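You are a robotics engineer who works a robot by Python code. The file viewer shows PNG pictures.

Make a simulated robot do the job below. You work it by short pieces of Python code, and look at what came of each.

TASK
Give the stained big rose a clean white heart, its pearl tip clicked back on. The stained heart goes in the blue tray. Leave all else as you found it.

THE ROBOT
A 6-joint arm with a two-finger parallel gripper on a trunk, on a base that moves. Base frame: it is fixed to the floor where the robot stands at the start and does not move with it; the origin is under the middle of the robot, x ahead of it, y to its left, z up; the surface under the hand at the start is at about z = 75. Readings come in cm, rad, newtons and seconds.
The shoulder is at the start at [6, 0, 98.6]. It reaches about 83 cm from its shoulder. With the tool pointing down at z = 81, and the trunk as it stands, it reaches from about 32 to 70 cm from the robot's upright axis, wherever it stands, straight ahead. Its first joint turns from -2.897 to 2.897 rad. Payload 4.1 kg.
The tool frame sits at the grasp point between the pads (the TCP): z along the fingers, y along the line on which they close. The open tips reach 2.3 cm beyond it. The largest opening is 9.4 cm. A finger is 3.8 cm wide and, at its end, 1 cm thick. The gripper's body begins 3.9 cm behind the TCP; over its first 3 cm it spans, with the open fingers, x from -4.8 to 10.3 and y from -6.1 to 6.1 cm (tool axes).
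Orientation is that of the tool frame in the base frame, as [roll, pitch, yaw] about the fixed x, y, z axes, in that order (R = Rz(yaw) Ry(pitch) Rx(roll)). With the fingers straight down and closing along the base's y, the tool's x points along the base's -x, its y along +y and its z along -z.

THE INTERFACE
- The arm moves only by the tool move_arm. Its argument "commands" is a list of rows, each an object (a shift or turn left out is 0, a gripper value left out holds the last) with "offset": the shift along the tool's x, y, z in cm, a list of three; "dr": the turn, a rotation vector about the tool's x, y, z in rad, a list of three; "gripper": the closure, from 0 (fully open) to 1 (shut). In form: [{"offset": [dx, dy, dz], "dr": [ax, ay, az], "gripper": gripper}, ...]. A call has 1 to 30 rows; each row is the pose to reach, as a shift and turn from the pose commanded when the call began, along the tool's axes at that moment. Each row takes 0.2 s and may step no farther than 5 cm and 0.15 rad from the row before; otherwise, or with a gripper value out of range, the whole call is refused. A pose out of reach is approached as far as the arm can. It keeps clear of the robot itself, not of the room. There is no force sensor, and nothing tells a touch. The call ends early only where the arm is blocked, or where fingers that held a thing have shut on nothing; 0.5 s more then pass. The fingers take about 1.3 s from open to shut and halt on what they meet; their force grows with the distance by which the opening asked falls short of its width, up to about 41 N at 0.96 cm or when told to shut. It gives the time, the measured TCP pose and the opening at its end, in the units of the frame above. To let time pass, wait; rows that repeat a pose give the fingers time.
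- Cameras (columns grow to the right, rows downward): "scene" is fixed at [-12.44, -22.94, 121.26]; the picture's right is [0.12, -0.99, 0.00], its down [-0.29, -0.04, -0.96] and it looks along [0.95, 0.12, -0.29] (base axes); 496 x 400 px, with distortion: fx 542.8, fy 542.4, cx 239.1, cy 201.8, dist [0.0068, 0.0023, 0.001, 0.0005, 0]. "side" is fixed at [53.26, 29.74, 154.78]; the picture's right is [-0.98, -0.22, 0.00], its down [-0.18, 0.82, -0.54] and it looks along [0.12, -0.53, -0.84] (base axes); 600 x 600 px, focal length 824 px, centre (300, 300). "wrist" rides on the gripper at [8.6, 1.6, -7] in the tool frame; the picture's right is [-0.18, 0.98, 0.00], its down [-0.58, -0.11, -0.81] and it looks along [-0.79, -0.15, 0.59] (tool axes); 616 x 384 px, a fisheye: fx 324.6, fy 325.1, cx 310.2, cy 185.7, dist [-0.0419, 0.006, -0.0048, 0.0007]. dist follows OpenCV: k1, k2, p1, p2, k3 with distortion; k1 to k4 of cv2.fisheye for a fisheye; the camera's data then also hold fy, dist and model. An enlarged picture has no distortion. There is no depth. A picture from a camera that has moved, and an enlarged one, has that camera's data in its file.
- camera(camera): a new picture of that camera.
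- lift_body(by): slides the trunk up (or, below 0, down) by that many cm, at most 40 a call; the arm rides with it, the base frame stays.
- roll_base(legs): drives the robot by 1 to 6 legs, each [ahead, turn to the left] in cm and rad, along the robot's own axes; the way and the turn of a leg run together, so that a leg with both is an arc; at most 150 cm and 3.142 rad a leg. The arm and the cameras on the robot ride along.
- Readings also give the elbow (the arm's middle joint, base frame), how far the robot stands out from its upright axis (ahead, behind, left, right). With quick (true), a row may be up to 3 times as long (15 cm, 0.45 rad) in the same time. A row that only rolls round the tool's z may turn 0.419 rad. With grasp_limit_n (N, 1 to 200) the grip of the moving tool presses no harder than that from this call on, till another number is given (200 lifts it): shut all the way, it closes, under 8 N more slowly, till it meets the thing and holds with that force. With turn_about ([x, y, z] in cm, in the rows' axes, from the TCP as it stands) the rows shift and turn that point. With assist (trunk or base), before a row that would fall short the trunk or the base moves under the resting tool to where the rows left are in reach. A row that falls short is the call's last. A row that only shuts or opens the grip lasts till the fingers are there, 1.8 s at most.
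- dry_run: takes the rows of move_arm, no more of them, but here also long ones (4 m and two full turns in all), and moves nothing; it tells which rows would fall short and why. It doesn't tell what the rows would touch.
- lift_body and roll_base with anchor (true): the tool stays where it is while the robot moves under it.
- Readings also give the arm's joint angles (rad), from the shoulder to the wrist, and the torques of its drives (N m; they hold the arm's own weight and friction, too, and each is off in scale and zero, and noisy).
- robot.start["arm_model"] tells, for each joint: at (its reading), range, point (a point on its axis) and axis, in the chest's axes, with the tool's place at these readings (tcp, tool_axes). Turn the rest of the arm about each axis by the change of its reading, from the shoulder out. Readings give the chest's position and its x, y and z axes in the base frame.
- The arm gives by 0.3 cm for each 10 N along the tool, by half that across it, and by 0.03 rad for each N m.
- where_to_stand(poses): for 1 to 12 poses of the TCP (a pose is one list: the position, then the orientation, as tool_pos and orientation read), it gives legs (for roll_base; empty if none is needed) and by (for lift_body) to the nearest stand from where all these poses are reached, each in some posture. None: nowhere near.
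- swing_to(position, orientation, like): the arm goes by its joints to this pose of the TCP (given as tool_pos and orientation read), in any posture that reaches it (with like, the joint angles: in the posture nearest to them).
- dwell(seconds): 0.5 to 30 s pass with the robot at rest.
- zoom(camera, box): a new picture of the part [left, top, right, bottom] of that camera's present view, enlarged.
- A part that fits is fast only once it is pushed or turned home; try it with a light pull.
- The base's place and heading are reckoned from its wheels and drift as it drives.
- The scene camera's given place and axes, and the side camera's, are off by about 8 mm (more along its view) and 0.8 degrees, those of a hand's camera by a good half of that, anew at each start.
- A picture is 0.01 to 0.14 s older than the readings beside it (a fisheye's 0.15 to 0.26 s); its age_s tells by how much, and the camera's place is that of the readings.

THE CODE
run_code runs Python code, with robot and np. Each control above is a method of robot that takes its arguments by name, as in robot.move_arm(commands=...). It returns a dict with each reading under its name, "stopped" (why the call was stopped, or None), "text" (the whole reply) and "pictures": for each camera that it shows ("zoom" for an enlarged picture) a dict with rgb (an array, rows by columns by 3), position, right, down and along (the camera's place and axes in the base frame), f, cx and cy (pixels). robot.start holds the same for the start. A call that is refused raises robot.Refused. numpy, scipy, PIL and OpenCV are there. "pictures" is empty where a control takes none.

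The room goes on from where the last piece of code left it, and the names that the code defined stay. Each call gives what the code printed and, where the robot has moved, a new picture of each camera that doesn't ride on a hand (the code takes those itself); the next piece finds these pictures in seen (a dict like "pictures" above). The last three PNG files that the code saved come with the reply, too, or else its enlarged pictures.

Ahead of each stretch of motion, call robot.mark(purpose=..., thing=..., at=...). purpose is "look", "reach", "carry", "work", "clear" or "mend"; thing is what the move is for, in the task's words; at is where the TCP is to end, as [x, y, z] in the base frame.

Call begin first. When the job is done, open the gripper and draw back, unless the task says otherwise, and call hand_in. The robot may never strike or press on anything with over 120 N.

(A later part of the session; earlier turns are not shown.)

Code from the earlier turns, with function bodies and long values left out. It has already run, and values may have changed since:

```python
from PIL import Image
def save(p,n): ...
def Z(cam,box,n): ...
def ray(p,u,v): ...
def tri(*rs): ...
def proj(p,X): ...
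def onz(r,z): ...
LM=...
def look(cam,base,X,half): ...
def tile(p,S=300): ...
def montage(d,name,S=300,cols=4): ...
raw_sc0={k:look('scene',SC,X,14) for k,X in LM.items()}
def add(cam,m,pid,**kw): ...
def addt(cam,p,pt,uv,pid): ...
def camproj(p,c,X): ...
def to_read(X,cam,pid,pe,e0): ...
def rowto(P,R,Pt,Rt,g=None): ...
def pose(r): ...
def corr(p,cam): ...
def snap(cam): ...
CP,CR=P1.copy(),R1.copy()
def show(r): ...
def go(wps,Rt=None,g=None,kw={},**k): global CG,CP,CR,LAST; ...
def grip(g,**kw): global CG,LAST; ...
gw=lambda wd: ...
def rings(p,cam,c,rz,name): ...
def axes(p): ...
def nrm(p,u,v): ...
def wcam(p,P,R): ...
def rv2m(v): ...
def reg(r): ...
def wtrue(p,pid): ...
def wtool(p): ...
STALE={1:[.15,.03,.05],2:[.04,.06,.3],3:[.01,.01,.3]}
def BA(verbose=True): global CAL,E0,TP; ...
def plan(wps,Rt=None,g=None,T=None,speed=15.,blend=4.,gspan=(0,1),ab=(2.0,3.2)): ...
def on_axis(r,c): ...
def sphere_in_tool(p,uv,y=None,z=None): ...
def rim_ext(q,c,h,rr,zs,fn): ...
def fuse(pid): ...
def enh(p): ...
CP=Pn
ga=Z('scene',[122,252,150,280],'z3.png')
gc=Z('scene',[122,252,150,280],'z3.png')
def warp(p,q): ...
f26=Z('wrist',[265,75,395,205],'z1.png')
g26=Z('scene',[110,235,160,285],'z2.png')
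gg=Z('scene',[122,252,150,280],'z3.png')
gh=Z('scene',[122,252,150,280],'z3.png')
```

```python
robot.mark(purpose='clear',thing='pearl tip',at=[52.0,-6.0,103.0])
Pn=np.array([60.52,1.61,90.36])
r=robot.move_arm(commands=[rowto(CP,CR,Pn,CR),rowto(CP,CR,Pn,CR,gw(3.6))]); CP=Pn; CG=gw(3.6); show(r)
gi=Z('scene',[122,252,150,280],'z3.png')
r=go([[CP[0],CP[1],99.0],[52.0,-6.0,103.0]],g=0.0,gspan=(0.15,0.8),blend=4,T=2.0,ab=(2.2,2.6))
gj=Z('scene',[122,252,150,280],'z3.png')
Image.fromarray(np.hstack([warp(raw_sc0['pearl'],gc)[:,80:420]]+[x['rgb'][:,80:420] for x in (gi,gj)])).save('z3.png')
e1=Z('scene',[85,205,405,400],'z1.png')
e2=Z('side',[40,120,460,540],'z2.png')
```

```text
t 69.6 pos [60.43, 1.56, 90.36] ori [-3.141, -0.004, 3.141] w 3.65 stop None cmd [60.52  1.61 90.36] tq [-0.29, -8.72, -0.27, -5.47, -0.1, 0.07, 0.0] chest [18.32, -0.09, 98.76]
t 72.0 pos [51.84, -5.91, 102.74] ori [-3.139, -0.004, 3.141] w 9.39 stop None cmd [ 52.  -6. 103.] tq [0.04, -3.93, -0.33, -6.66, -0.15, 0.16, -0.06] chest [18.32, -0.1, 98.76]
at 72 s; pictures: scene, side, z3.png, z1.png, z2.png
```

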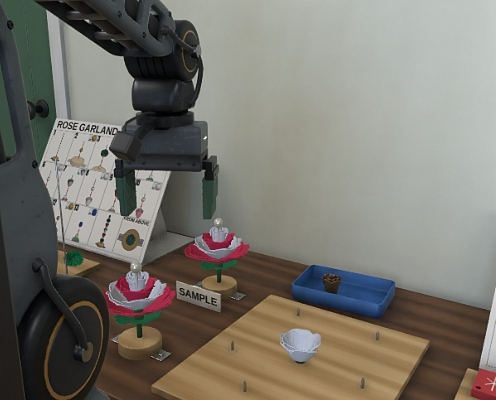

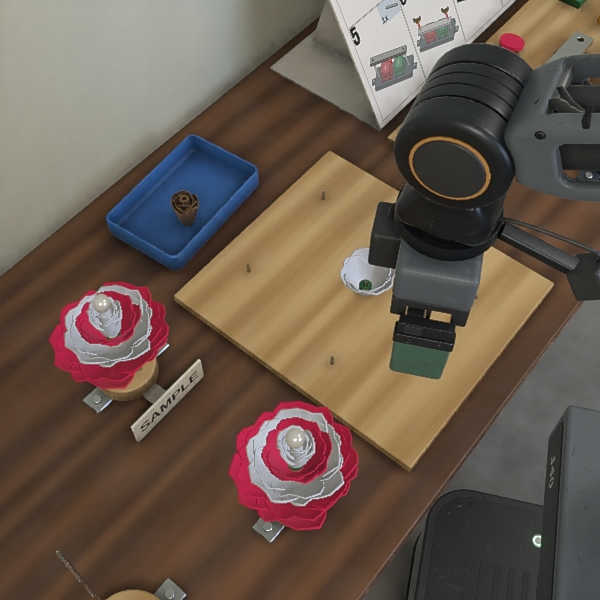

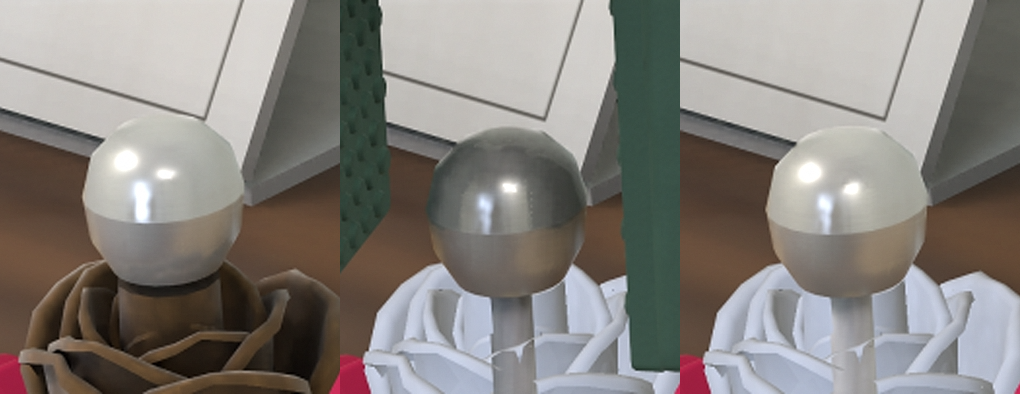

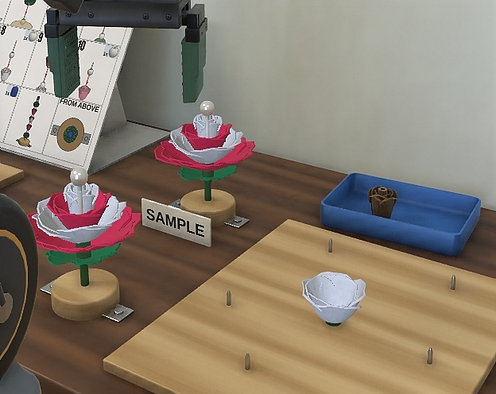

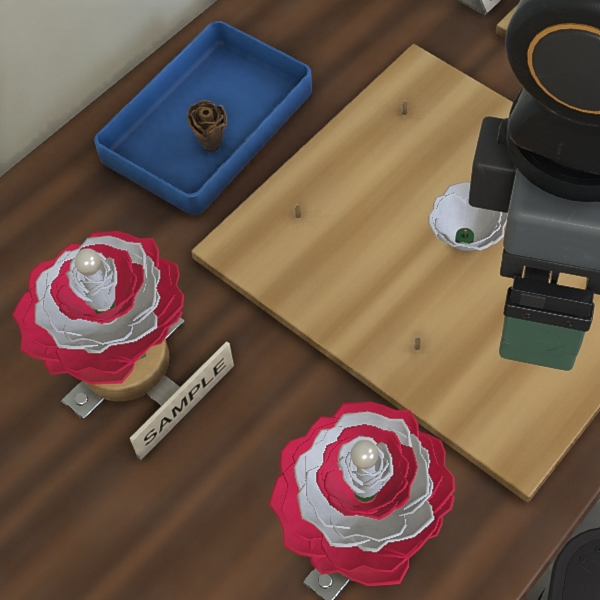

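Request:
hand_in()

```text
Handed in.
```

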